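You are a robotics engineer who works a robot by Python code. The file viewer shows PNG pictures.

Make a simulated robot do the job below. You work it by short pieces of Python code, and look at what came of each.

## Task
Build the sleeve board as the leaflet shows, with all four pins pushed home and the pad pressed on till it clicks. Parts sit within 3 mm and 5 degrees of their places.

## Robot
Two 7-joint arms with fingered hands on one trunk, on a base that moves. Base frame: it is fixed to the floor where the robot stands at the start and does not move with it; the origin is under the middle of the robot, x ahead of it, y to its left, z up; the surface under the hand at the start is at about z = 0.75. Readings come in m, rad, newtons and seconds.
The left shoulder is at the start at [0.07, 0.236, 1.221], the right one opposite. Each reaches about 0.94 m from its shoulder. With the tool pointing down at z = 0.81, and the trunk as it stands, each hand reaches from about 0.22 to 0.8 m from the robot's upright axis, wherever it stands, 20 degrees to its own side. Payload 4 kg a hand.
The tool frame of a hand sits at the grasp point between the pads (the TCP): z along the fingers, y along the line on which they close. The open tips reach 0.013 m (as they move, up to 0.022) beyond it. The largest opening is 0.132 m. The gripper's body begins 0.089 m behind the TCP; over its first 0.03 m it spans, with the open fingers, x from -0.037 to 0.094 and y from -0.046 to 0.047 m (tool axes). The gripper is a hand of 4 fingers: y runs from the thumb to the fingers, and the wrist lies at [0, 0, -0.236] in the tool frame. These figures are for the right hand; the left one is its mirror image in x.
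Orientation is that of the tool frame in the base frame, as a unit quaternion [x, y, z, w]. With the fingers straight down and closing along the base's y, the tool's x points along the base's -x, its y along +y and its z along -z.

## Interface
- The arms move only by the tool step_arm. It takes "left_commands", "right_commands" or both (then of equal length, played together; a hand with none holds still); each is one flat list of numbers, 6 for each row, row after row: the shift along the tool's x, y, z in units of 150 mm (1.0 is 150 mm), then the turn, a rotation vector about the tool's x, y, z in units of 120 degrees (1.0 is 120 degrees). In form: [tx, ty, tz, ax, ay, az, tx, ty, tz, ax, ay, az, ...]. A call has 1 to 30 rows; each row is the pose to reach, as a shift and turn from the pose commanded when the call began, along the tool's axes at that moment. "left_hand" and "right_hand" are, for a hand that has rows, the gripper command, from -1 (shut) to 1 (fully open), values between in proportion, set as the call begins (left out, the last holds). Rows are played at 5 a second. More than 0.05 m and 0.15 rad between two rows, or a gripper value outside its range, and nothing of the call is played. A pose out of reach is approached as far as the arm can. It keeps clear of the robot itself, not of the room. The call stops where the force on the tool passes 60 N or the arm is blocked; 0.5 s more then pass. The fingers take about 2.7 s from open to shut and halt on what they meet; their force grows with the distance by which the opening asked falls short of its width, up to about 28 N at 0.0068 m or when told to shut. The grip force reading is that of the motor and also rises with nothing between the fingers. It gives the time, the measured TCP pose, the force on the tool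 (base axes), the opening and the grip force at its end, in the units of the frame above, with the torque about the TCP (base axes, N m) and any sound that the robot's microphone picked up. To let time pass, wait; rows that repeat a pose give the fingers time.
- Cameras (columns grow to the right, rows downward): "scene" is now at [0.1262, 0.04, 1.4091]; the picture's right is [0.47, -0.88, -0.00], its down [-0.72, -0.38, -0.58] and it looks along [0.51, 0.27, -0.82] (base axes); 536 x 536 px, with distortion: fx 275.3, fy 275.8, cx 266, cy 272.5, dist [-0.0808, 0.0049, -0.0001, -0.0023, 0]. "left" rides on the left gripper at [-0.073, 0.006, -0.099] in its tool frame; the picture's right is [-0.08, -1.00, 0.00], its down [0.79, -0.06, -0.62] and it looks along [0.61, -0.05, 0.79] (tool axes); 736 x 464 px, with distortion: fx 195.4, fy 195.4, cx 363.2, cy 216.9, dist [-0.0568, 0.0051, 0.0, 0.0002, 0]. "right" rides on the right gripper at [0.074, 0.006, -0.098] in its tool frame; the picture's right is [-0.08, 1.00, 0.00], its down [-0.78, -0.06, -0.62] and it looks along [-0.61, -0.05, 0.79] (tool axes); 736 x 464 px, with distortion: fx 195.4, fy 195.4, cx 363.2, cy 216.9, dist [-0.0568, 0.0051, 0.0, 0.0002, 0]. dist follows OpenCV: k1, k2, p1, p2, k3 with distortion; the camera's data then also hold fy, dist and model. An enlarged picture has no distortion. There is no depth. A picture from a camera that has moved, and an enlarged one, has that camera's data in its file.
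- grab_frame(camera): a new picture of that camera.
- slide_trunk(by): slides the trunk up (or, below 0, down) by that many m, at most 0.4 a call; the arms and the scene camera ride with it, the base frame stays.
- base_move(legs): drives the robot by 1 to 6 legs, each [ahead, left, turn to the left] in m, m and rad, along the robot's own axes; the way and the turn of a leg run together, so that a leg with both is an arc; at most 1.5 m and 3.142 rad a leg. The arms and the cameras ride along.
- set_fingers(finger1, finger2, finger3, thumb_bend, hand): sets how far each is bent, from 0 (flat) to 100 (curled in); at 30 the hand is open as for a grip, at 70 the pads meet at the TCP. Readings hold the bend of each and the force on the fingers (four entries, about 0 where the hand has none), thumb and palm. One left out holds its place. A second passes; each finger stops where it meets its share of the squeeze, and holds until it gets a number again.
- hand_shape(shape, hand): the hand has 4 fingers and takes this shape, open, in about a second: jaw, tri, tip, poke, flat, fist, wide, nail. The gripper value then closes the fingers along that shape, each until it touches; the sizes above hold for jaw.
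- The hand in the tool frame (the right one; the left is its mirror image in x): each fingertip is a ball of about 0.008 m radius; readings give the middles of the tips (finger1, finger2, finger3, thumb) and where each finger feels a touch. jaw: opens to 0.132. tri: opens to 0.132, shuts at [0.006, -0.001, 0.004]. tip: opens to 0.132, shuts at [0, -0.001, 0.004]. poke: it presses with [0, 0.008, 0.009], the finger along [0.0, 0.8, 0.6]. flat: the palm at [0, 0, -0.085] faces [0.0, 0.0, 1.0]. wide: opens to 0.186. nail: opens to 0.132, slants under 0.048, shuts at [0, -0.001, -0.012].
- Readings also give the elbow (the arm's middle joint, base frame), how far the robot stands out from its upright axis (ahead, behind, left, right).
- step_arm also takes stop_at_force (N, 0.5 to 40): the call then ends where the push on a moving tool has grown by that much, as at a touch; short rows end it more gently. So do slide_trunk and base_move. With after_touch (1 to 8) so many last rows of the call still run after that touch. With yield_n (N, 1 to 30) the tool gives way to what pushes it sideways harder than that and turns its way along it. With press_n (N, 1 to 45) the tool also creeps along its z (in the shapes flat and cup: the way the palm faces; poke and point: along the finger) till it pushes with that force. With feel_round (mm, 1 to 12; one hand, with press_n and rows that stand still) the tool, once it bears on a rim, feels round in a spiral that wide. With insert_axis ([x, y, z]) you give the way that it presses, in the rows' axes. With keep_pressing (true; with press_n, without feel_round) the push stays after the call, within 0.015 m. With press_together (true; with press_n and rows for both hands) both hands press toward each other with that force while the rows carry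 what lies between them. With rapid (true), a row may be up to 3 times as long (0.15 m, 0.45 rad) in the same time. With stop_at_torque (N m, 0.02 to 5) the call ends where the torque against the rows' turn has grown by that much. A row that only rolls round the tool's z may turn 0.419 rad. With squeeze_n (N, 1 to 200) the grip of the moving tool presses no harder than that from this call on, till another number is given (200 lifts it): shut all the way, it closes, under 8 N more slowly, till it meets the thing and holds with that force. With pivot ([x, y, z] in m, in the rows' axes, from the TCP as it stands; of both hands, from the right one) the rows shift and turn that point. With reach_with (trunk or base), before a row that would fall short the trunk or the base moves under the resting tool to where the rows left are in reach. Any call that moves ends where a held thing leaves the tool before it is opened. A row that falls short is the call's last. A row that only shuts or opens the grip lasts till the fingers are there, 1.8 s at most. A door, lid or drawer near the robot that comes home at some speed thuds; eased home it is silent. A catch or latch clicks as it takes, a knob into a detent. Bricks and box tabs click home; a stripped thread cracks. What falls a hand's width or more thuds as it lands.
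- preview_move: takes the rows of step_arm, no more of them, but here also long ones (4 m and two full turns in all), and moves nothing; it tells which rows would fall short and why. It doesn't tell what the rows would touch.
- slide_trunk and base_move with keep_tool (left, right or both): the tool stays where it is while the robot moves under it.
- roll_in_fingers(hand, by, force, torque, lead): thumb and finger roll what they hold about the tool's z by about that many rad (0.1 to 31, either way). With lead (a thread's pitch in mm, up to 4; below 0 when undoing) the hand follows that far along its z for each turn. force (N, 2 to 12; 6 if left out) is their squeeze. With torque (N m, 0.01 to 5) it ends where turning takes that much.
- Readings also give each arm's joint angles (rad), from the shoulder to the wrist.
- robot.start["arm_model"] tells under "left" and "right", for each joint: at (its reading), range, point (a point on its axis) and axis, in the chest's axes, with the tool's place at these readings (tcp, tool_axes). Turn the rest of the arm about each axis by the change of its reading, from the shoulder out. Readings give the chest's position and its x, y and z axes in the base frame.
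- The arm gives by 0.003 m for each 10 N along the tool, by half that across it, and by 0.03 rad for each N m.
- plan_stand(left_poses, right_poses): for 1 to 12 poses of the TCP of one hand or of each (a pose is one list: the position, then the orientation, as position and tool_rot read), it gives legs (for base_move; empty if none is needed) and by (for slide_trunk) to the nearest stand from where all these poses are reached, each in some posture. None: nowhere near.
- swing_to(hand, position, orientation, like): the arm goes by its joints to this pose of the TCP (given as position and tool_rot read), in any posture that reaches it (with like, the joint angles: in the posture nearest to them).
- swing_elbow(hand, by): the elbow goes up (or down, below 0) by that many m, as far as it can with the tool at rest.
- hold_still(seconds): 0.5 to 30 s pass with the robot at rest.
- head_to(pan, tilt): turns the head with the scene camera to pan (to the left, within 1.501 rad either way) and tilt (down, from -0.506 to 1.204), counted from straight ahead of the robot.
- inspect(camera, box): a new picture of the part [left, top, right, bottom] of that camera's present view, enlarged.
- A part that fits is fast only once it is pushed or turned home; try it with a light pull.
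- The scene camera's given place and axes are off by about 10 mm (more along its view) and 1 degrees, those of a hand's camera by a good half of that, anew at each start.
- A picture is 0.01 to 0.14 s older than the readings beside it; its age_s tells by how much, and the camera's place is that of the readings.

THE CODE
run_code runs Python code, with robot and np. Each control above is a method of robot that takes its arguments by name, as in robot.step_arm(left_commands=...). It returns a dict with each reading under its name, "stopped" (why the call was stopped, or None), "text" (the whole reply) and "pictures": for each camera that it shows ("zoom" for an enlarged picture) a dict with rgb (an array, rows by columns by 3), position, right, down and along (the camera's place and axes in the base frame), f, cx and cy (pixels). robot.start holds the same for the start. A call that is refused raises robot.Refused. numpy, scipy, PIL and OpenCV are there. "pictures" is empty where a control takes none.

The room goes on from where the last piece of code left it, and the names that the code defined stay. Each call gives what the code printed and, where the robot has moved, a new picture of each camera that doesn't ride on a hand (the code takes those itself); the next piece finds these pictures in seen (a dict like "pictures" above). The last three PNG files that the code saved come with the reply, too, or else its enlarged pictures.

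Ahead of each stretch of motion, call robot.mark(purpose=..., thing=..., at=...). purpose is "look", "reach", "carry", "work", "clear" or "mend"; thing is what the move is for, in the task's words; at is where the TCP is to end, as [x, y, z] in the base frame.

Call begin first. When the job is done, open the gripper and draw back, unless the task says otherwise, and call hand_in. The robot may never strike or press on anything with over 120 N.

Request:
begin()

```text
The code runs in /workdir/runs/start0.
time: 0.0
left_position: [0.4643, 0.4261, 1.0812]
left_tool_rot: [0.0, 1.0, -0.001, -0.001]
left_ft_force: [-0.8, -0.6, -1.4]
left_torque: [-0.01, 0.0, 0.0]
left_finger_gap: 0.1318
left_gripper_force: 0.0
left_shape: jaw
left_bend: [30.0, 30.0, 30.0, 30.0]
left_finger forces: [0.0, 0.1, 0.0, 0.0, 0.0, 0.0]
left_fingertips: [[-0.0232, 0.0738, 0.0048], [0.0002, 0.0739, 0.0044], [0.023, 0.0743, 0.0056], [-0.0002, -0.0756, 0.0041]]
left_joint angles: [-0.284, 2.386, 0.208, 1.892, -1.105, 0.667, -2.447]
left_elbow: [0.1727, 0.4688, 1.4592]
right_position: [0.406, -0.0627, 1.0344]
right_tool_rot: [0.0, 1.0, -0.001, 0.0]
right_ft_force: [0.4, -0.8, -0.5]
right_torque: [0.0, -0.05, 0.0]
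right_finger_gap: 0.1318
right_gripper_force: 0.1
right_shape: jaw
right_bend: [30.0, 30.0, 30.0, 30.0]
right_finger forces: [0.0, 0.0, 0.1, 0.1, 0.0, 0.0]
right_fingertips: [[0.0227, 0.0742, 0.0049], [0.0006, 0.0736, 0.0053], [-0.0232, 0.0736, 0.0049], [-0.0001, -0.0752, 0.0042]]
right_joint angles: [2.012, 0.422, -1.634, 2.121, -1.461, 0.405, 1.707]
right_elbow: [0.37, -0.3507, 1.3611]
trunk travel left (down, up): [-0.7, 0.24]
robot x, y, heading: [-0.0015, 0.0008, 0.001]
stands out: [0.565, 0.288, 0.553, 0.409]
chest position: [0.0047, 0.0022, 1.2213]
chest axes: [[1.0, 0.0, -0.0031], [0.0, 1.0, -0.0011], [0.0031, 0.0011, 1.0]]
head pan, tilt: [0.49, 0.949]
at 0 s; pictures: scene
```

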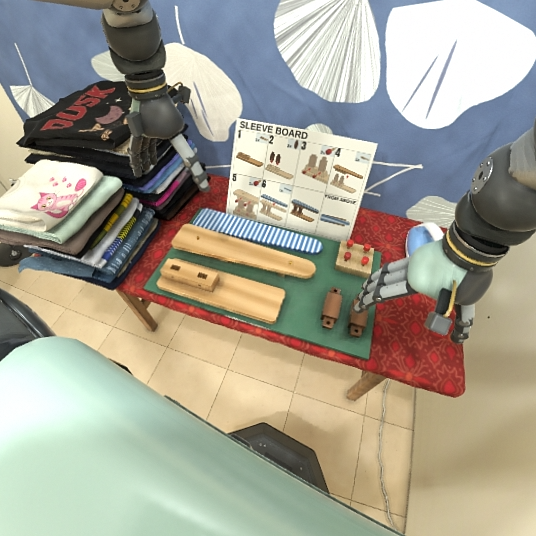

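```python
from PIL import Image
import cv2, json
print({k:(v if k not in('pictures','arm_model','text') else None) for k,v in robot.start.items()})
print(robot.start['arm_model'])
def save(p,name):
    Image.fromarray(p['rgb']).save(name)
r=robot.inspect(camera='scene',box=[220,110,380,270])
print(r['text']); save(r['pictures']['zoom'],'a.png'); print(r['pictures']['zoom']['rgb'].shape)
r=robot.inspect(camera='scene',box=[150,190,330,340]); save(r['pictures']['zoom'],'b.png')
r=robot.inspect(camera='scene',box=[300,230,410,340]); save(r['pictures']['zoom'],'c.png')
```

```text
{'stopped': None, 'text': None, 'time': 0.0, 'left_position': [0.4643, 0.4261, 1.0812], 'left_tool_rot': [0.0, 1.0, -0.001, -0.001], 'left_ft_force': [-0.8, -0.6, -1.4], 'left_torque': [-0.01, 0.0, 0.0], 'left_finger_gap': 0.1318, 'left_gripper_force': 0.0, 'left_shape': 'jaw', 'left_bend': [30.0, 30.0, 30.0, 30.0], 'left_finger forces': [0.0, 0.1, 0.0, 0.0, 0.0, 0.0], 'left_fingertips': [[-0.0232, 0.0738, 0.0048], [0.0002, 0.0739, 0.0044], [0.023, 0.0743, 0.0056], [-0.0002, -0.0756, 0.0041]], 'left_joint angles': [-0.284, 2.386, 0.208, 1.892, -1.105, 0.667, -2.447], 'left_elbow': [0.1727, 0.4688, 1.4592], 'right_position': [0.406, -0.0627, 1.0344], 'right_tool_rot': [0.0, 1.0, -0.001, 0.0], 'right_ft_force': [0.4, -0.8, -0.5], 'right_torque': [0.0, -0.05, 0.0], 'right_finger_gap': 0.1318, 'right_gripper_force': 0.1, 'right_shape': 'jaw', 'right_bend': [30.0, 30.0, 30.0, 30.0], 'right_finger forces': [0.0, 0.0, 0.1, 0.1, 0.0, 0.0], 'right_fingertips': [[0.0227, 0.0742, 0.0049], [0.0006, 0.0736, 0.0053], [-0.0232, 0.0736, 0.0049], [-0.0001, -0.0752, 0.0042]], 'right_joint angles': [2.012, 0.422, -1.634, 2.121, -1.461, 0.405, 1.707], 'right_elbow': [0.37, -0.3507, 1.3611], 'trunk travel left (down,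 up)': [-0.7, 0.24], 'robot x, y, heading': [-0.0015, 0.0008, 0.001], 'stands out': [0.565, 0.288, 0.553, 0.409], 'chest position': [0.0047, 0.0022, 1.2213], 'chest axes': [[1.0, 0.0, -0.0031], [0.0, 1.0, -0.0011], [0.0031, 0.0011, 1.0]], 'head pan, tilt': [0.49, 0.949], 'pictures': None, 'arm_model': None}
{'left': {'at': [-0.28431, 2.38499, 0.20839, 1.89124, -1.10549, 0.66602, -2.44695], 'range': [[-1.15192, 2.96706], [-0.40143, 2.56563], [-2.56563, 2.56563], [0.03491, 2.51327], [-1.46608, 1.46608], [-2.00713, 2.00713], [-3.00197, 3.00197]], 'point': [[0.0662, 0.1609, 0.0007], [0.0662, 0.2342, 0.0007], [0.0873, 0.3056, 0.0736], [0.1671, 0.4676, 0.2394], [0.4254, 0.3861, 0.1612], [0.4568, 0.4234, 0.0997], [0.457, 0.4235, 0.0447]], 'axis': [[0.0, -1.0, -0.0011], [0.9607, 0.0003, -0.2776], [-0.2019, -0.6857, -0.6994], [0.0122, 0.7122, -0.7018], [-0.5, -0.6035, -0.6211], [-0.7684, 0.64, -0.0033], [-0.0052, -0.0012, 1.0]], 'slides': [False, False, False, False, False, False, False], 'tcp': [0.458, 0.4237, -0.1366], 'tool_axes': [[-1.0, -0.0001, -0.0052], [-0.0001, 1.0, 0.0012], [0.0052, 0.0012, -1.0]]}, 'right': {'at': [2.01254, 0.42324, -1.63293, 2.1211, -1.46014, 0.40404, 1.70763], 'range': [[-1.15192, 2.96706], [-0.40143, 2.56563], [-2.56563, 2.56563], [0.03491, 2.51327], [-1.46608, 1.46608], [-2.00713, 2.00713], [-3.00197, 3.00197]], 'point': [[0.0662, -0.1636, 0.0003], [0.0662, -0.2369, 0.0002], [0.152, -0.2797, 0.0411], [0.3646, -0.3511, 0.1402], [0.3673, -0.0697, 0.1242], [0.3982, -0.0654, 0.0522], [0.3984, -0.0654, -0.0028]], 'axis': [[0.0, -1.0, -0.0011], [0.4303, 0.001, -0.9027], [0.823, -0.4111, 0.3919], [-0.4065, 0.0555, 0.912], [0.909, 0.1253, 0.3975], [-0.1366, 0.9906, 0.0], [0.0046, 0.0006, -1.0]], 'slides': [False, False, False, False, False, False, False],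 'tcp': [0.3993, -0.0652, -0.1841], 'tool_axes': [[-1.0, -0.0001, -0.0046], [-0.0001, 1.0, 0.0006], [0.0046, 0.0006, -1.0]]}}
3.20 times; it has an f, cx and cy of its own
(536, 536, 3)
at 0 s; pictures: a.png, b.png, c.png
```

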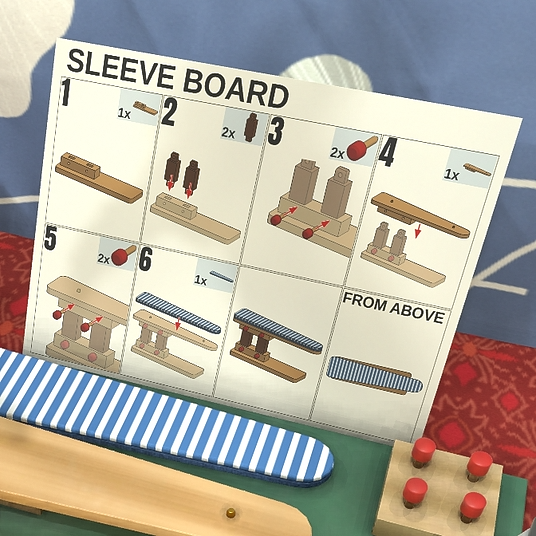

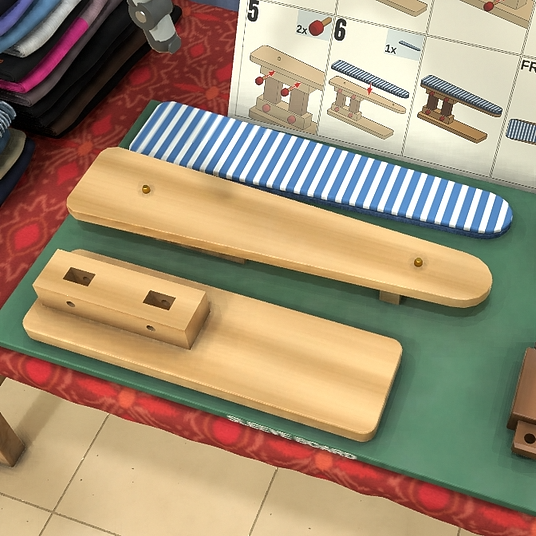

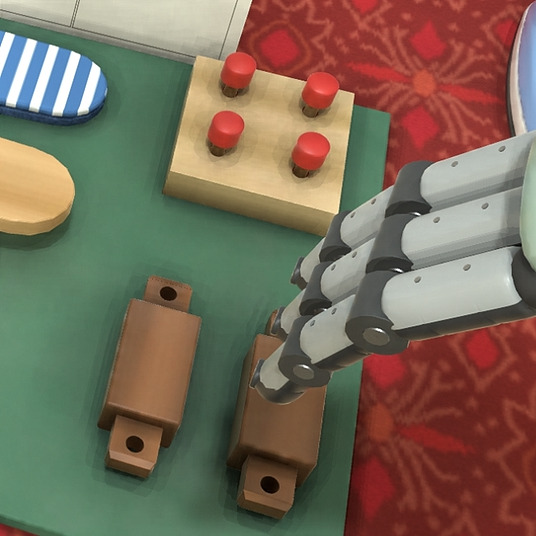

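```python
def zoom(cam,box):
    return robot.inspect(camera=cam,box=list(box))['pictures']['zoom']
def mosaic(ims,cols):
    rows=[]
    for i in range(0,len(ims),cols):
        row=ims[i:i+cols]
        while len(row)<cols: row.append(np.zeros_like(row[0]))
        rows.append(np.hstack(row))
    return np.vstack(rows)
ims=[zoom('scene',b)['rgb'] for b in ([230,126,304,200],[296,136,372,212],[222,170,296,244],[284,180,358,254])]
Image.fromarray(mosaic(ims[:2],2)).resize((1608,804),Image.LANCZOS).save('a.png')
Image.fromarray(mosaic(ims[2:],2)).resize((1608,804),Image.LANCZOS).save('b.png')
rl=robot.grab_frame(camera='left')['pictures']['left']; rr=robot.grab_frame(camera='right')['pictures']['right']
Image.fromarray(mosaic([rl['rgb'],rr['rgb']],1)).save('c.png')
for p in (rl,rr): print({k:v for k,v in p.items() if k!='rgb'})
p=robot.start['pictures']['scene'];print({k:v for k,v in p.items() if k!='rgb'})
```

```text
{'position': array([0.5378, 0.4313, 1.1789]), 'right': array([ 0.0781, -0.997 ,  0.    ]), 'down': array([-0.7846, -0.0615,  0.617 ]), 'along': array([-0.615 , -0.0482, -0.787 ]), 'f': 195.4, 'cx': 363.2, 'cy': 216.9, 'fy': 195.4, 'dist': array([-0.0568,  0.0051,  0.    ,  0.0002,  0.    ]), 'model': 'radial', 'age_s': 0.029}
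{'position': array([ 0.3323, -0.0574,  1.1318]), 'right': array([ 0.0767,  0.997 , -0.0035]), 'down': array([ 0.7863, -0.0583,  0.6152]), 'along': array([ 0.6131, -0.05  , -0.7884]), 'f': 195.4, 'cx': 363.2, 'cy': 216.9, 'fy': 195.4, 'dist': array([-0.0568,  0.0051,  0.    ,  0.0002,  0.    ]), 'model': 'radial', 'age_s': 0.039}
{'position': array([0.1262, 0.04  , 1.4091]), 'right': array([ 4.713e-01, -8.820e-01, -5.000e-04]), 'down': array([-0.7192, -0.384 , -0.579 ]), 'along': array([ 0.5105,  0.2732, -0.8153]), 'f': 275.3, 'cx': 266.0, 'cy': 272.5, 'fy': 275.8, 'dist': array([-0.0808,  0.0049, -0.0001, -0.0023,  0.    ]), 'model': 'radial', 'age_s': 0.043}
at 0 s; pictures: a.png, b.png, c.png
```

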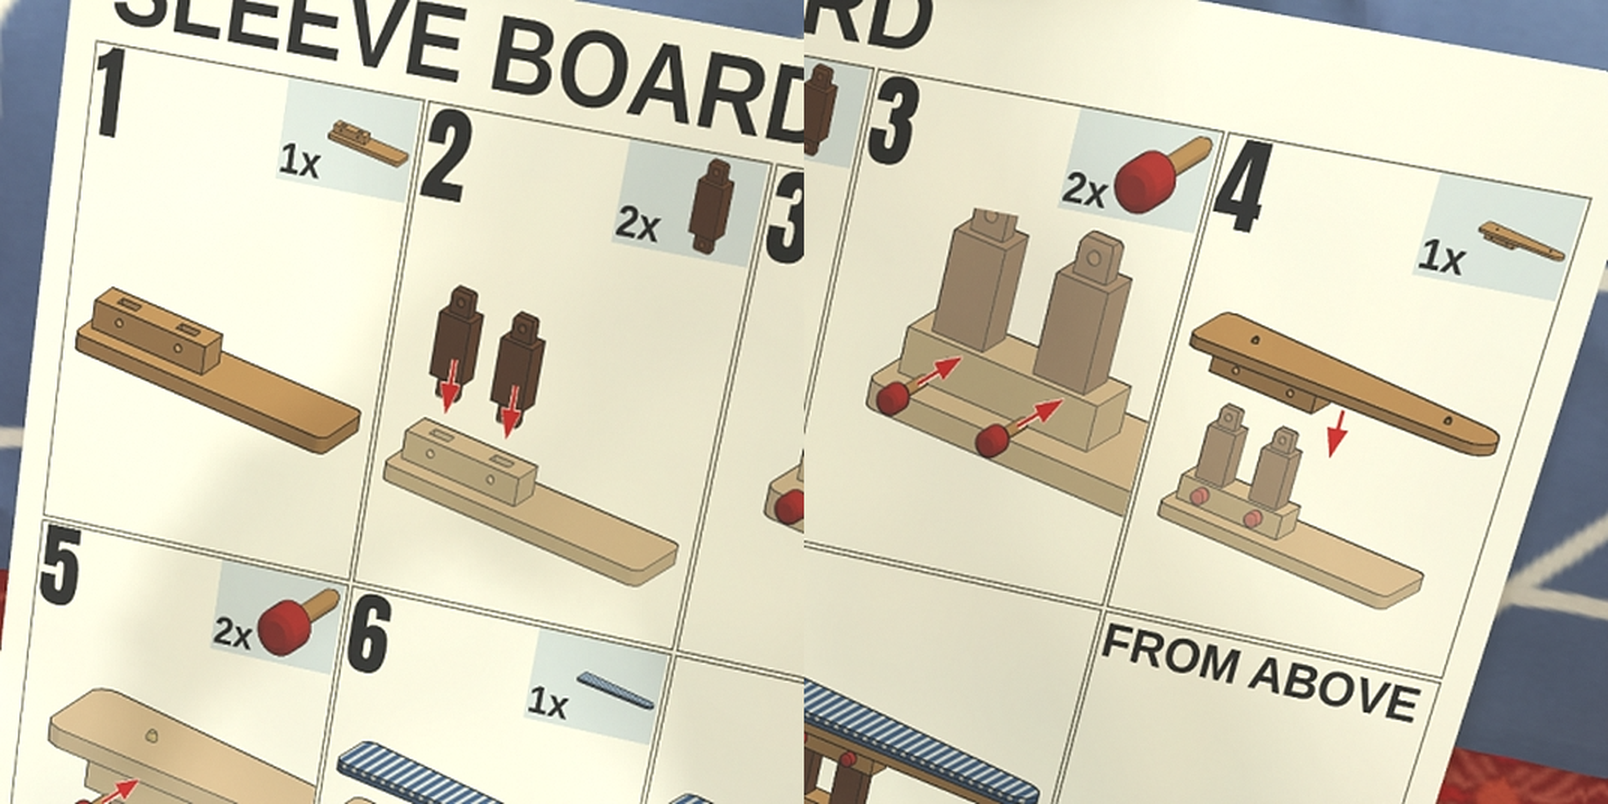

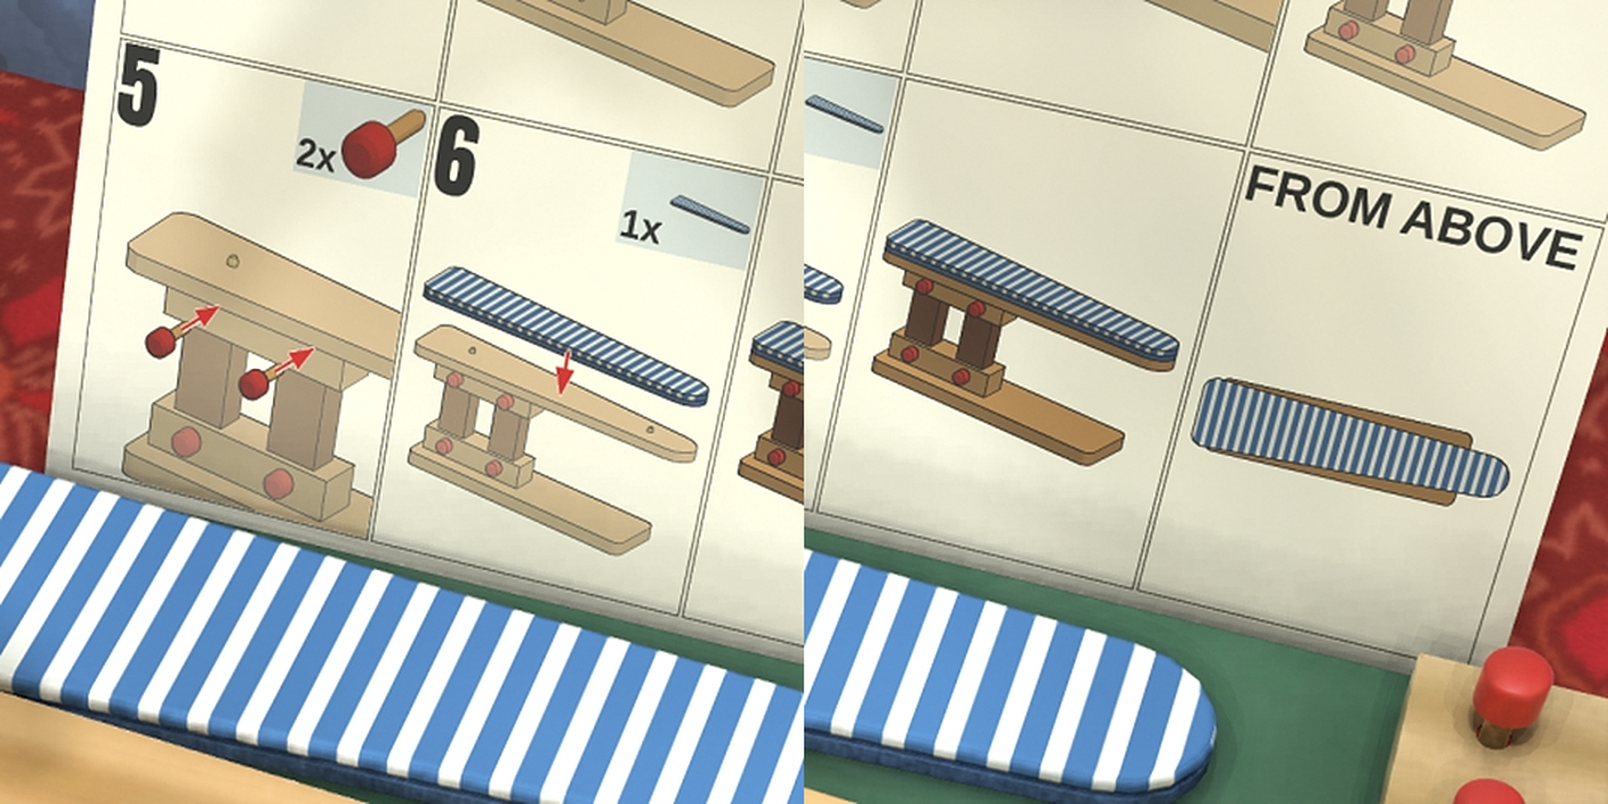

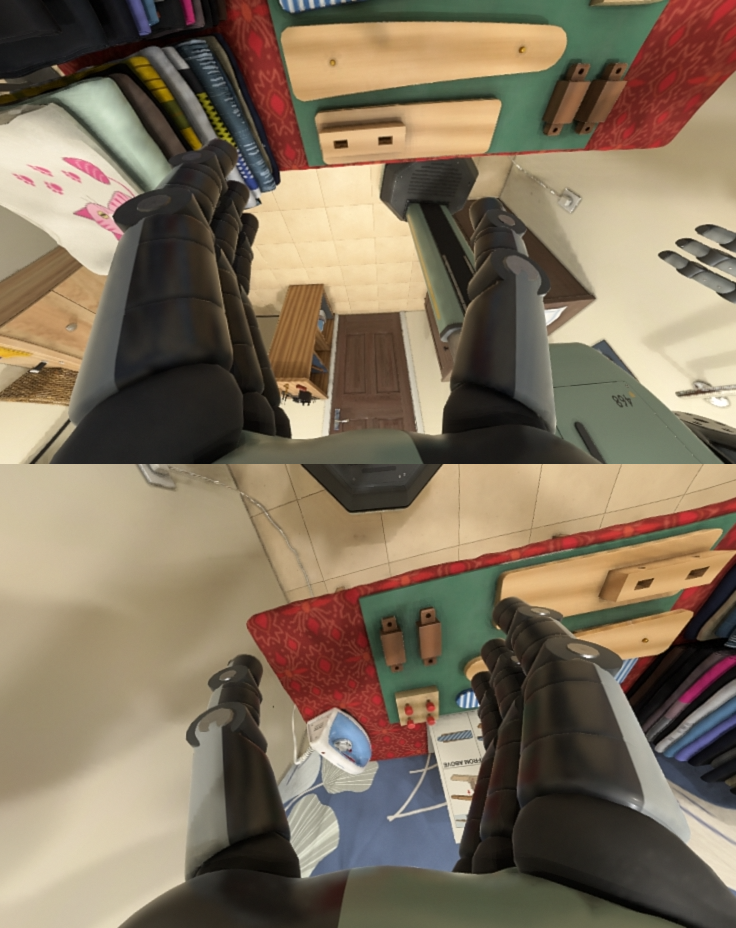

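```python
from scipy.spatial.transform import Rotation as Rot
from scipy.optimize import least_squares
np.set_printoptions(precision=4,suppress=True,linewidth=150)
Z={}
def zs(name,cam,box,file=None,scale=1):
    p=zoom(cam,box); Z[name]=p
    im=Image.fromarray(p['rgb'])
    if scale!=1: im=im.resize((int(im.width*scale),int(im.height*scale)),Image.LANCZOS)
    im.save(file or name+'.png')
    return p
p=zs('l1','left',[270,0,510,170]); print(p['rgb'].shape,{k:v for k,v in p.items() if k!='rgb'})
p=zs('l2','left',[480,10,660,150]); print(p['rgb'].shape)
p=zs('r1','right',[340,120,500,280]); print(p['rgb'].shape)
```

```text
(461, 736, 3) {'position': array([0.5378, 0.4313, 1.1789]), 'right': array([ 0.0781, -0.997 ,  0.    ]), 'down': array([-0.7846, -0.0615,  0.617 ]), 'along': array([-0.615 , -0.0482, -0.787 ]), 'f': 463.8, 'cx': 295.1, 'cy': 572.4, 'age_s': 0.029}
(461, 736, 3)
(461, 736, 3)
at 0 s; pictures: l1.png, l2.png, r1.png
```

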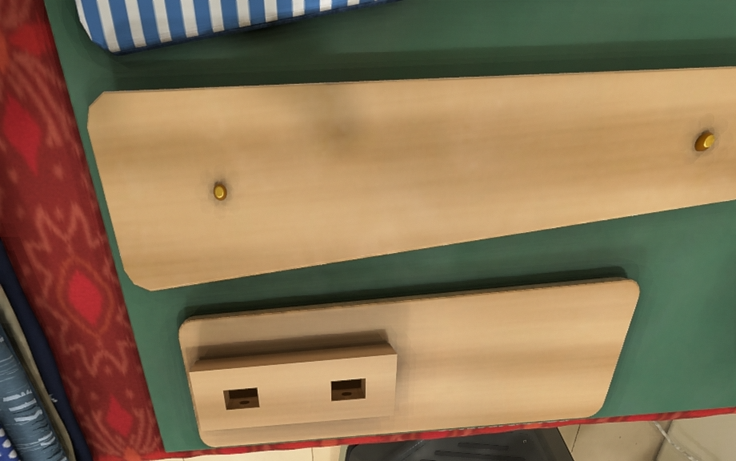

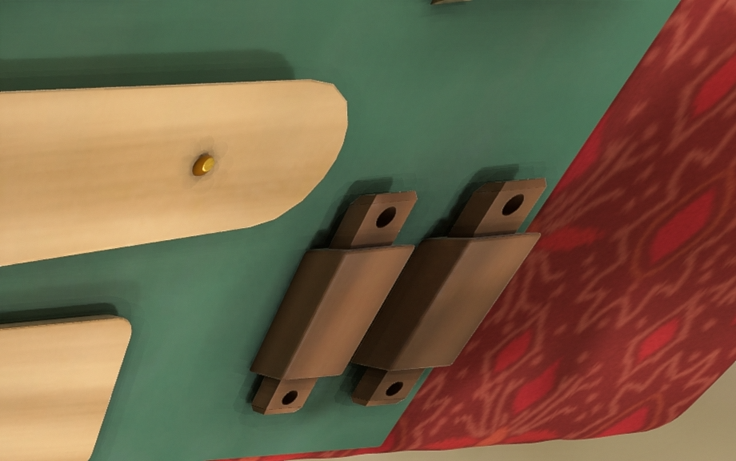

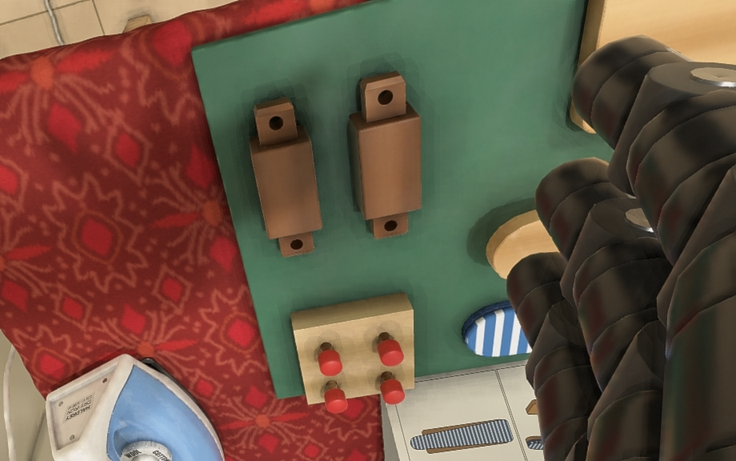

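```python
def ray(p,uv):
    u,v=uv
    if 'dist' in p and p['dist'] is not None:
        K=np.array([[p['f'],0,p['cx']],[0,p.get('fy',p['f']),p['cy']],[0,0,1]])
        x,y=cv2.undistortPointsIter(np.array([[[u,v]]],float),K,np.array(p['dist']),None,None,(3,100,1e-9))[0,0]
    else:
        x=(u-p['cx'])/p['f']; y=(v-p['cy'])/p['f']
    d=np.array(p['along'])+x*np.array(p['right'])+y*np.array(p['down'])
    return np.array(p['position']),d/np.linalg.norm(d)
def proj(p,X):
    X=np.atleast_2d(X)-np.array(p['position'])
    x=X@np.array(p['right']);y=X@np.array(p['down']);z=X@np.array(p['along'])
    x=x/z;y=y/z
    if 'dist' in p and p['dist'] is not None:
        k1,k2,p1,p2,k3=p['dist'];r2=x*x+y*y
        s=1+k1*r2+k2*r2*r2+k3*r2**3
        x,y=x*s+2*p1*x*y+p2*(r2+2*x*x),y*s+p1*(r2+2*y*y)+2*p2*x*y
    return np.c_[p['f']*x+p['cx'],p.get('fy',p['f'])*y+p['cy']].squeeze()
def onz(p,uv,z):
    o,d=ray(p,uv); return o+d*(z-o[2])/d[2]
def tri(obs):
    A=np.zeros((3,3));b=np.zeros(3);R=[]
    for p,uv in obs:
        o,d=ray(p,uv);M=np.eye(3)-np.outer(d,d);A+=M;b+=M@o;R.append((o,M))
    X=np.linalg.solve(A,b)
    return X,np.array([np.linalg.norm(M@(X-o)) for o,M in R])
p=zs('r2','right',[590,60,736,200])
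p=zs('s1','scene',[150,215,240,305],scale=2)
p=zs('s2','scene',[300,235,390,345],scale=2)
```

```text
at 0 s; pictures: r2.png, s1.png, s2.png
```

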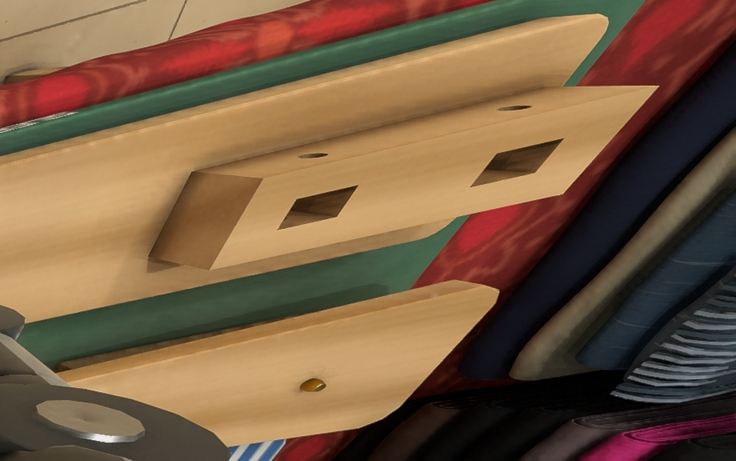

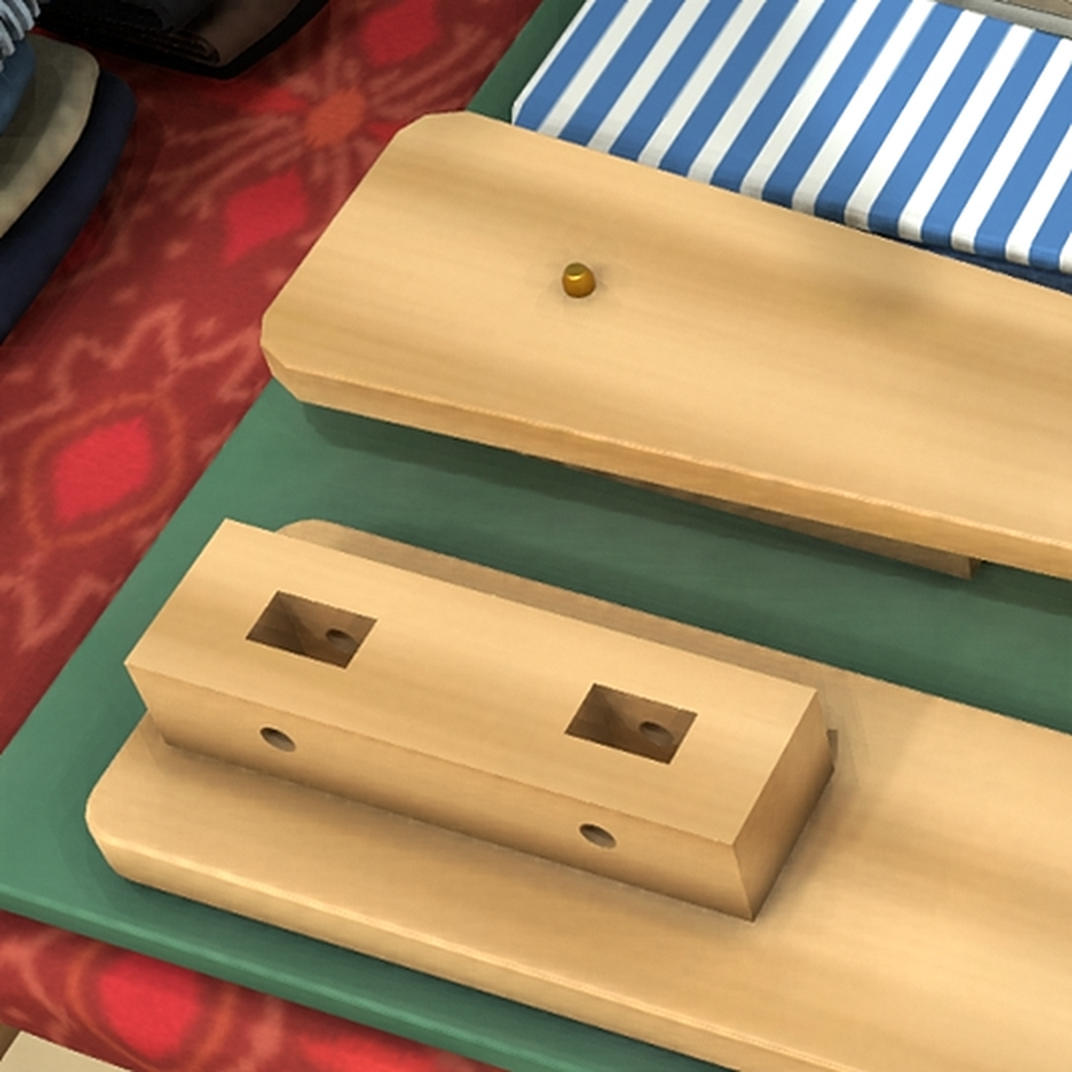

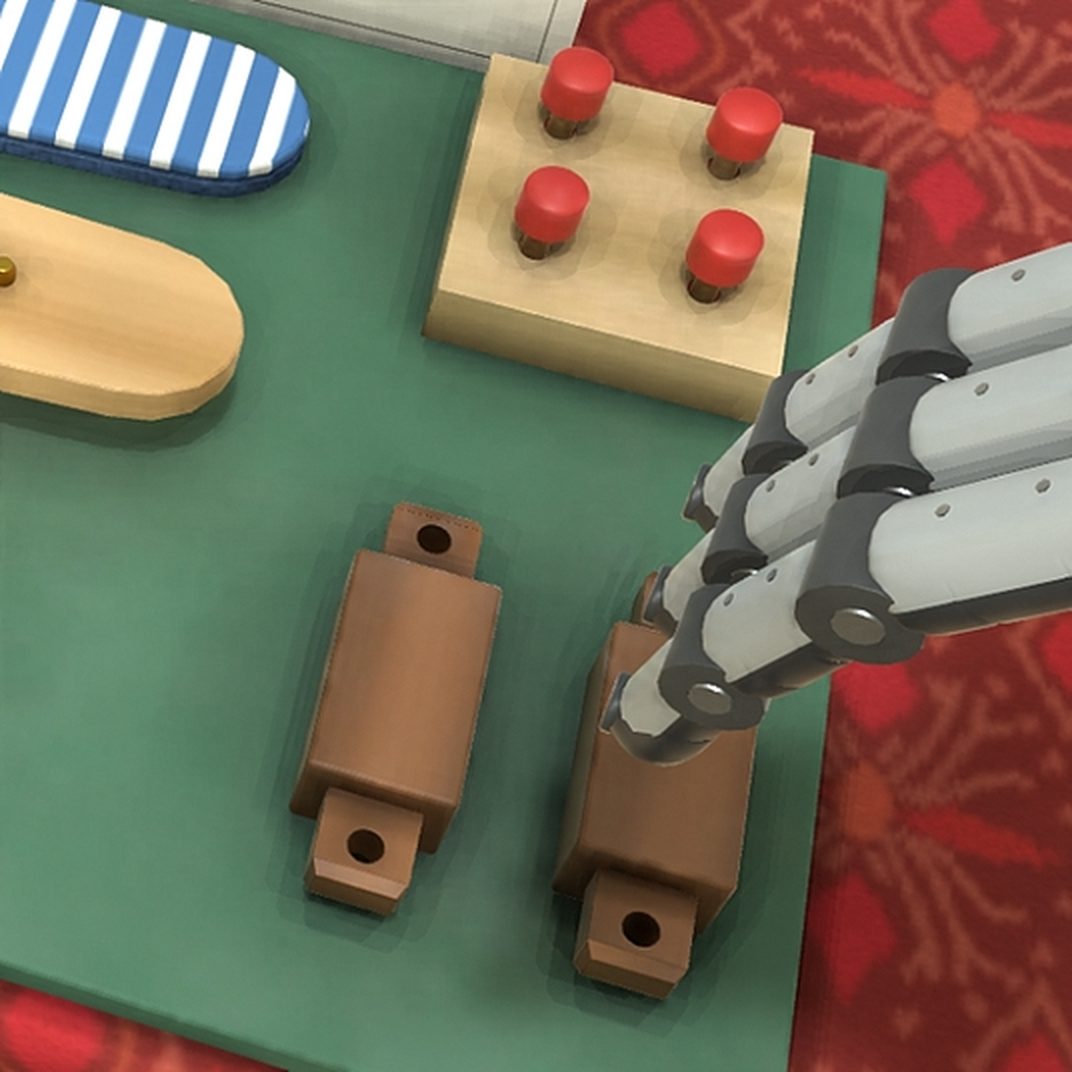

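```python
h=lambda u,v:((u+.5)/2-.5,(v+.5)/2-.5)
OBS={}
def ob(pic,**kw):
    for k,uv in kw.items(): OBS.setdefault(k,{})[pic]=uv
ob('s1',bNL=h(125,663),bNR=h(733,843),bFR=h(815,689),bFL=h(225,518),m1NL=h(246,637),m1NR=h(346,668),m1FR=h(377,619),m1FL=h(278,591),
   m2NL=h(565,734),m2NR=h(669,764),m2FR=h(698,713),m2FL=h(595,683),h1=h(278,739),h2=h(597,835),bbNR=h(753,919),bbFR=h(834,769),st1=h(577,270))
ob('r2',bNR=(262,178),bNL=(659,86),bFL=(563,194),bFR=(210,269),m2NR=(297,199),m2NL=(358,185),m2FL=(337,216),m2FR=(278,229),
   m1NR=(498,153),m1NL=(563,139),m1FL=(533,173),m1FR=(471,187),h2=(313,155),h1=(514,108),bbNR=(192,171),bbFR=(148,259),st1=(319,384))
ob('l1',bFL=(189,371),bFR=(397,353),bNR=(393,415),bNL=(199,431),m1FL=(224,390),m1FR=(257,387),m1NR=(259,407),m1NL=(227,410),
   m2FL=(331,381),m2FR=(366,378),m2NR=(365,398),m2NL=(331,401),st1=(219,191),st2=(708,141))
ob('s2',Af=h(434,538),An=h(365,846),Bn=h(640,929),pFL=h(580,70),pFR=h(746,110),pNL=h(553,190),pNR=h(727,233),st2=h(4,263),
   kNL=h(435,290),kFL=h(491,54),kFR=h(814,129),kbNL=h(423,333),matFR=h(886,171),
   AtNL=h(305,760),AtNR=h(458,803),AtFL=h(358,548),AtFR=h(501,587),BtNR=h(735,888),BtNL=h(577,846))
ob('l2',Af=(386,217),An=(289,398),Bf=(513,204),Bn=(394,389),st2=(207,164),matNR=(382,445),AtFR=(415,245),AtFL=(345,251),AtNR=(341,375),AtNL=(281,379),BtFR=(541,233),BtNR=(452,365))
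ob('r1',An=(385,97),Af=(391,226),Bn=(276,123),Bf=(297,244),pNL=(392,356),pNR=(331,366),pFL=(394,395),pFR=(336,404),matNR=(192,48),matFR=(276,399),
   kNL=(413,309),kbNL=(408,293),kFR=(308,404),AtNL=(421,116),AtNR=(358,129),AtFL=(421,208),AtFR=(366,220),BtNR=(252,155),BtFR=(269,239),BtNL=(312,142))
for k,o in OBS.items():
    if len(o)>1:
        X,e=tri([(Z[n],uv) for n,uv in o.items()]); print(k,X,e*1000)
```

```text
bNL [0.378  0.5027 0.8061] [4.6446 8.5564 9.7217]
bNR [0.4033 0.3472 0.8099] [ 5.9225  8.6438 11.8657]
bFR [0.4477 0.3548 0.8104] [ 6.9997  9.3943 13.4596]
bFL [0.4232 0.5091 0.8068] [ 5.4821  9.4274 11.9186]
m1NL [0.3968 0.4801 0.808 ] [ 5.1071  8.5526 11.08  ]
m1NR [0.4009 0.4544 0.8082] [ 5.3551  8.9969 11.4105]
m1FR [0.4158 0.4568 0.8084] [ 5.6921  9.1938 12.0059]
m1FL [0.4115 0.4826 0.8075] [ 5.4669  8.9206 11.7594]
m2NL [0.4101 0.3981 0.8093] [ 6.1088  8.8564 11.9389]
m2NR [0.4144 0.3721 0.8101] [ 6.3919  8.9418 12.3223]
m2FR [0.4289 0.3742 0.8105] [ 6.4657  9.2317 12.8606]
m2FL [0.4247 0.4003 0.8097] [ 6.1574  9.1665 12.4906]
h1 [0.3758 0.4569 0.8057] [2.6398 2.6398]
h2 [0.3885 0.3768 0.8068] [2.7238 2.7238]
bbNR [0.3944 0.3422 0.7893] [2.8272 2.8272]
bbFR [0.4375 0.3484 0.7908] [3.8886 3.8886]
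st1 [0.5294 0.4839 0.8068] [ 6.4625 10.6435 14.2778]
st2 [0.5835 0.194  0.8036] [ 6.3765 12.8502  6.4767]
Af [0.5671 0.0606 0.7799] [ 9.8341 12.3252  7.5801]
An [0.4678 0.0436 0.7786] [ 8.3173 12.1424  7.956 ]
Bn [ 0.4801 -0.027   0.7773] [ 8.4557 11.6874  7.4689]
pFL [0.689  0.072  0.8386] [1.9603 1.9603]
pFR [0.6945 0.0251 0.8407] [2.0163 2.0163]
pNL [0.6446 0.0648 0.8364] [2.2458 2.2458]
pNR [0.6475 0.0174 0.8414] [1.9359 1.9359]
kNL [0.6181 0.0841 0.8109] [3.6348 3.6348]
kFR [0.7114 0.0051 0.8258] [2.0451 2.0451]
kbNL [0.6122 0.0829 0.7981] [3.7198 3.7198]
matFR [ 0.7258 -0.02    0.8061] [2.8769 2.8769]
AtNL [0.4796 0.0661 0.7867] [ 8.4572 12.6906  8.1347]
AtNR [0.4859 0.0265 0.7863] [ 7.6586 11.9784  7.997 ]
AtFL [0.5493 0.0779 0.7863] [ 9.5583 12.6358  7.9295]
AtFR [0.5558 0.0389 0.7867] [ 9.7325 12.1249  7.6715]
BtNR [ 0.4984 -0.0442  0.785 ] [ 8.6392 11.5873  7.3734]
BtNL [ 0.4726 -0.0033  0.8099] [5.2784 5.2784]
Bf [ 0.5822 -0.0062  0.7839] [8.064 8.064]
matNR [ 0.4394 -0.0771  0.7583] [10.076 10.076]
BtFR [ 0.571  -0.0285  0.7904] [7.6435 7.6435]
at 0 s; pictures: none, as the robot has not moved
```

```python
CAM={}  # picture name -> camera
for n in Z: CAM[n]={'s':'scene','l':'left','r':'right'}[n[0]]
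D={'scene':np.zeros(6),'left':np.zeros(6),'right':np.zeros(6)}
def corr(p,cam,d=None):
    d=D[cam] if d is None else d
    R=np.c_[p['right'],p['down'],p['along']]
    U,_,Vt=np.linalg.svd(R);R=U@Vt
    R2=R@Rot.from_rotvec(d[3:]).as_matrix()
    q=dict(p);q['position']=np.array(p['position'])+R@d[:3];q['right'],q['down'],q['along']=R2.T
    return q
def C(n): return corr(Z[n],CAM[n])
PRI={'scene':np.r_[.006,.006,.010,[np.radians(.7)]*3],'left':np.r_[.0035,.0035,.005,[np.radians(.4)]*3],'right':np.r_[.0035,.0035,.005,[np.radians(.4)]*3]}
P={}
def BA(extra=None,verbose=True,skip=()):
    keys=[k for k,o in OBS.items() if len(o)>1 and k not in skip]
    x0=np.r_[D['scene'],D['left'],D['right'],np.concatenate([tri([(C(n),uv) for n,uv in OBS[k].items()])[0] for k in keys])]
    def f(x):
        d={'scene':x[:6],'left':x[6:12],'right':x[12:18]}
        pts={k:x[18+3*i:21+3*i] for i,k in enumerate(keys)}
        r=[d[c]/PRI[c] for c in d]
        for n in Z:
            ks=[k for k in keys if n in OBS[k]]
            if not ks: continue
            q=corr(Z[n],CAM[n],d[CAM[n]])
            r.append(((proj(q,np.array([pts[k] for k in ks]))-np.array([OBS[k][n] for k in ks]))/1.0).ravel())
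        if extra: r.append(np.array(extra(pts,d)))
        return np.concatenate(r)
    s=least_squares(f,x0,loss='soft_l1',f_scale=2,x_scale=0.005)
    x=s.x;D['scene'],D['left'],D['right']=x[:6],x[6:12],x[12:18]
    for i,k in enumerate(keys):
        P[k]=x[18+3*i:21+3*i]
        if verbose: print(k,P[k],{n:round(float(np.linalg.norm(proj(C(n),P[k])-uv)),1) for n,uv in OBS[k].items()})
    for c in D: print(c,D[c][:3]*1000,np.degrees(D[c][3:]))
del OBS['BtNL']
def ex(p,d):
    e=[(p[k][2]-p['bNL'][2])/.0005 for k in ('bNR','bFR','bFL')]
    e+=[(p[k][2]-p['An'][2])/.0005 for k in ('Af','Bn','Bf')]
    e+=[(p['st1'][2]-p['st2'][2])/.001]
    return e
BA(ex)
```

```text
bNL [0.3836 0.4955 0.817 ] {'s1': 0.9, 'r2': 0.4, 'l1': 2.2}
bNR [0.4073 0.3457 0.8169] {'s1': 0.6, 'r2': 0.6, 'l1': 0.9}
bFR [0.4505 0.353  0.817 ] {'s1': 0.1, 'r2': 0.6, 'l1': 1.1}
bFL [0.4273 0.5025 0.8171] {'s1': 0.1, 'r2': 0.3, 'l1': 0.8}
m1NL [0.4019 0.4749 0.8174] {'s1': 0.8, 'r2': 0.5, 'l1': 1.0}
m1NR [0.4055 0.4498 0.8176] {'s1': 0.4, 'r2': 0.1, 'l1': 0.5}
m1FR [0.4199 0.4522 0.8176] {'s1': 0.1, 'r2': 0.1, 'l1': 0.3}
m1FL [0.416  0.4773 0.817 ] {'s1': 0.9, 'r2': 0.3, 'l1': 0.8}
m2NL [0.4141 0.3954 0.8171] {'s1': 0.3, 'r2': 0.4, 'l1': 0.4}
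m2NR [0.4181 0.3701 0.8173] {'s1': 0.3, 'r2': 0.3, 'l1': 0.1}
m2FR [0.4323 0.3721 0.8177] {'s1': 0.1, 'r2': 0.4, 'l1': 0.6}
m2FL [0.4284 0.3975 0.8175] {'s1': 0.1, 'r2': 0.3, 'l1': 0.2}
h1 [0.389  0.4604 0.8033] {'s1': 0.2, 'r2': 0.2}
h2 [0.4016 0.3809 0.803 ] {'s1': 0.1, 'r2': 0.2}
bbNR [0.4074 0.3463 0.785 ] {'s1': 0.5, 'r2': 0.6}
bbFR [0.4515 0.3534 0.7849] {'s1': 1.3, 'r2': 1.8}
st1 [0.5312 0.4779 0.8158] {'s1': 0.8, 'r2': 3.5, 'l1': 0.9}
st2 [0.5752 0.1991 0.8157] {'l1': 0.4, 's2': 0.3, 'l2': 0.3}
Af [0.5655 0.0603 0.7858] {'s2': 0.1, 'l2': 0.3, 'r1': 0.6}
An [0.4677 0.0448 0.7856] {'s2': 0.1, 'l2': 0.6, 'r1': 0.7}
Bn [ 0.4787 -0.0246  0.7856] {'s2': 0.2, 'l2': 0.3, 'r1': 0.8}
pFL [0.7289 0.0764 0.8115] {'s2': 0.4, 'r1': 0.7}
pFR [0.7413 0.027  0.8073] {'s2': 0.0, 'r1': 0.0}
pNL [0.6804 0.069  0.8099] {'s2': 0.4, 'r1': 0.6}
pNR [0.6898 0.0191 0.8085] {'s2': 0.4, 'r1': 0.7}
kNL [0.6491 0.089  0.7861] {'s2': 0.5, 'r1': 0.8}
kFR [0.7643 0.0054 0.7869] {'s2': 0.0, 'r1': 0.1}
kbNL [0.6424 0.0877 0.7733] {'s2': 0.3, 'r1': 0.5}
matFR [ 0.7883 -0.0219  0.7573] {'s2': 0.6, 'r1': 1.2}
AtNL [0.4796 0.0668 0.793 ] {'s2': 0.5, 'l2': 0.3, 'r1': 0.4}
AtNR [0.4852 0.0277 0.7933] {'s2': 1.6, 'l2': 0.6, 'r1': 1.1}
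AtFL [0.5482 0.0775 0.7922] {'s2': 0.3, 'l2': 0.1, 'r1': 0.2}
AtFR [0.554  0.0389 0.793 ] {'s2': 0.4, 'l2': 0.1, 'r1': 0.6}
BtNR [ 0.4964 -0.0417  0.7933] {'s2': 0.4, 'l2': 0.1, 'r1': 0.6}
Bf [ 0.5765 -0.009   0.7856] {'l2': 0.1, 'r1': 0.3}
matNR [ 0.4356 -0.0766  0.7629] {'l2': 1.9, 'r1': 3.0}
BtFR [ 0.565  -0.0308  0.7925] {'l2': 0.2, 'r1': 0.4}
scene [-2.8043 -2.0961  7.4467] [0.7319 0.4985 0.1066]
left [-2.6746  4.8096  8.6033] [-0.3094  0.1128  0.2289]
right [-3.3769  5.1884  7.0015] [ 0.3218 -0.0785  0.5077]
at 0 s; pictures: none, as the robot has not moved
```

```python
S0=robot.grab_frame(camera='scene')['pictures']['scene']
def ortho(p,z,xr,yr,res=0.001,yaw=0,O=(0,0),grid=0.05):
    xs=np.arange(xr[1],xr[0],-res);ys=np.arange(yr[1],yr[0],-res)
    YY,XX=np.meshgrid(ys,xs);c,s=np.cos(yaw),np.sin(yaw)
    Xw=np.c_[O[0]+c*XX.ravel()-s*YY.ravel(),O[1]+s*XX.ravel()+c*YY.ravel(),np.full(XX.size,z)]
    uv=proj(p,Xw).reshape(XX.shape+(2,)).astype(np.float32)
    im=cv2.remap(np.ascontiguousarray(p['rgb']),uv[...,0],uv[...,1],cv2.INTER_CUBIC)
    if grid:
        ov=im.copy()
        for x in np.arange(np.ceil(xr[0]/grid),xr[1]/grid)*grid:
            r=int(round((xr[1]-x)/res));cv2.line(ov,(0,r),(im.shape[1],r),(0,255,255),1)
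        for y in np.arange(np.ceil(yr[0]/grid),yr[1]/grid)*grid:
            r=int(round((yr[1]-y)/res));cv2.line(ov,(r,0),(r,im.shape[0]),(0,255,255),1)
        im=cv2.addWeighted(im,.7,ov,.3,0)
        for x in np.arange(np.ceil(xr[0]/grid),xr[1]/grid)*grid:
            r=int(round((xr[1]-x)/res));cv2.putText(im,'%.0f'%(x*1000),(2,r-2),0,.4,(255,255,0),1)
        for y in np.arange(np.ceil(yr[0]/grid),yr[1]/grid)*grid:
            r=int(round((yr[1]-y)/res));cv2.putText(im,'%.0f'%(y*1000),(r+2,12),0,.4,(255,255,0),1)
    return im
zs('sall','scene',[100,130,420,400]);CAM['sall']='scene'
yaw=np.radians(9.0);O=(P['m1NL']+P['m1FR']+P['m2NL']+P['m2FR']+P['m1NR']+P['m1FL']+P['m2NR']+P['m2FL'])/8
print(O)
Image.fromarray(ortho(corr(S0,'scene'),0.76,(-.2,.55),(-.75,.5),0.001,yaw,O)).save('a.png')
Image.fromarray(ortho(C('sall'),0.809,(-.1,.35),(-.55,.2),0.0005,yaw,O)).save('b.png')
zs('s3','scene',[225,215,330,330],scale=2);CAM['s3']='scene'
```

```text
[0.417  0.4237 0.8174]
at 0 s; pictures: a.png, b.png, s3.png
```

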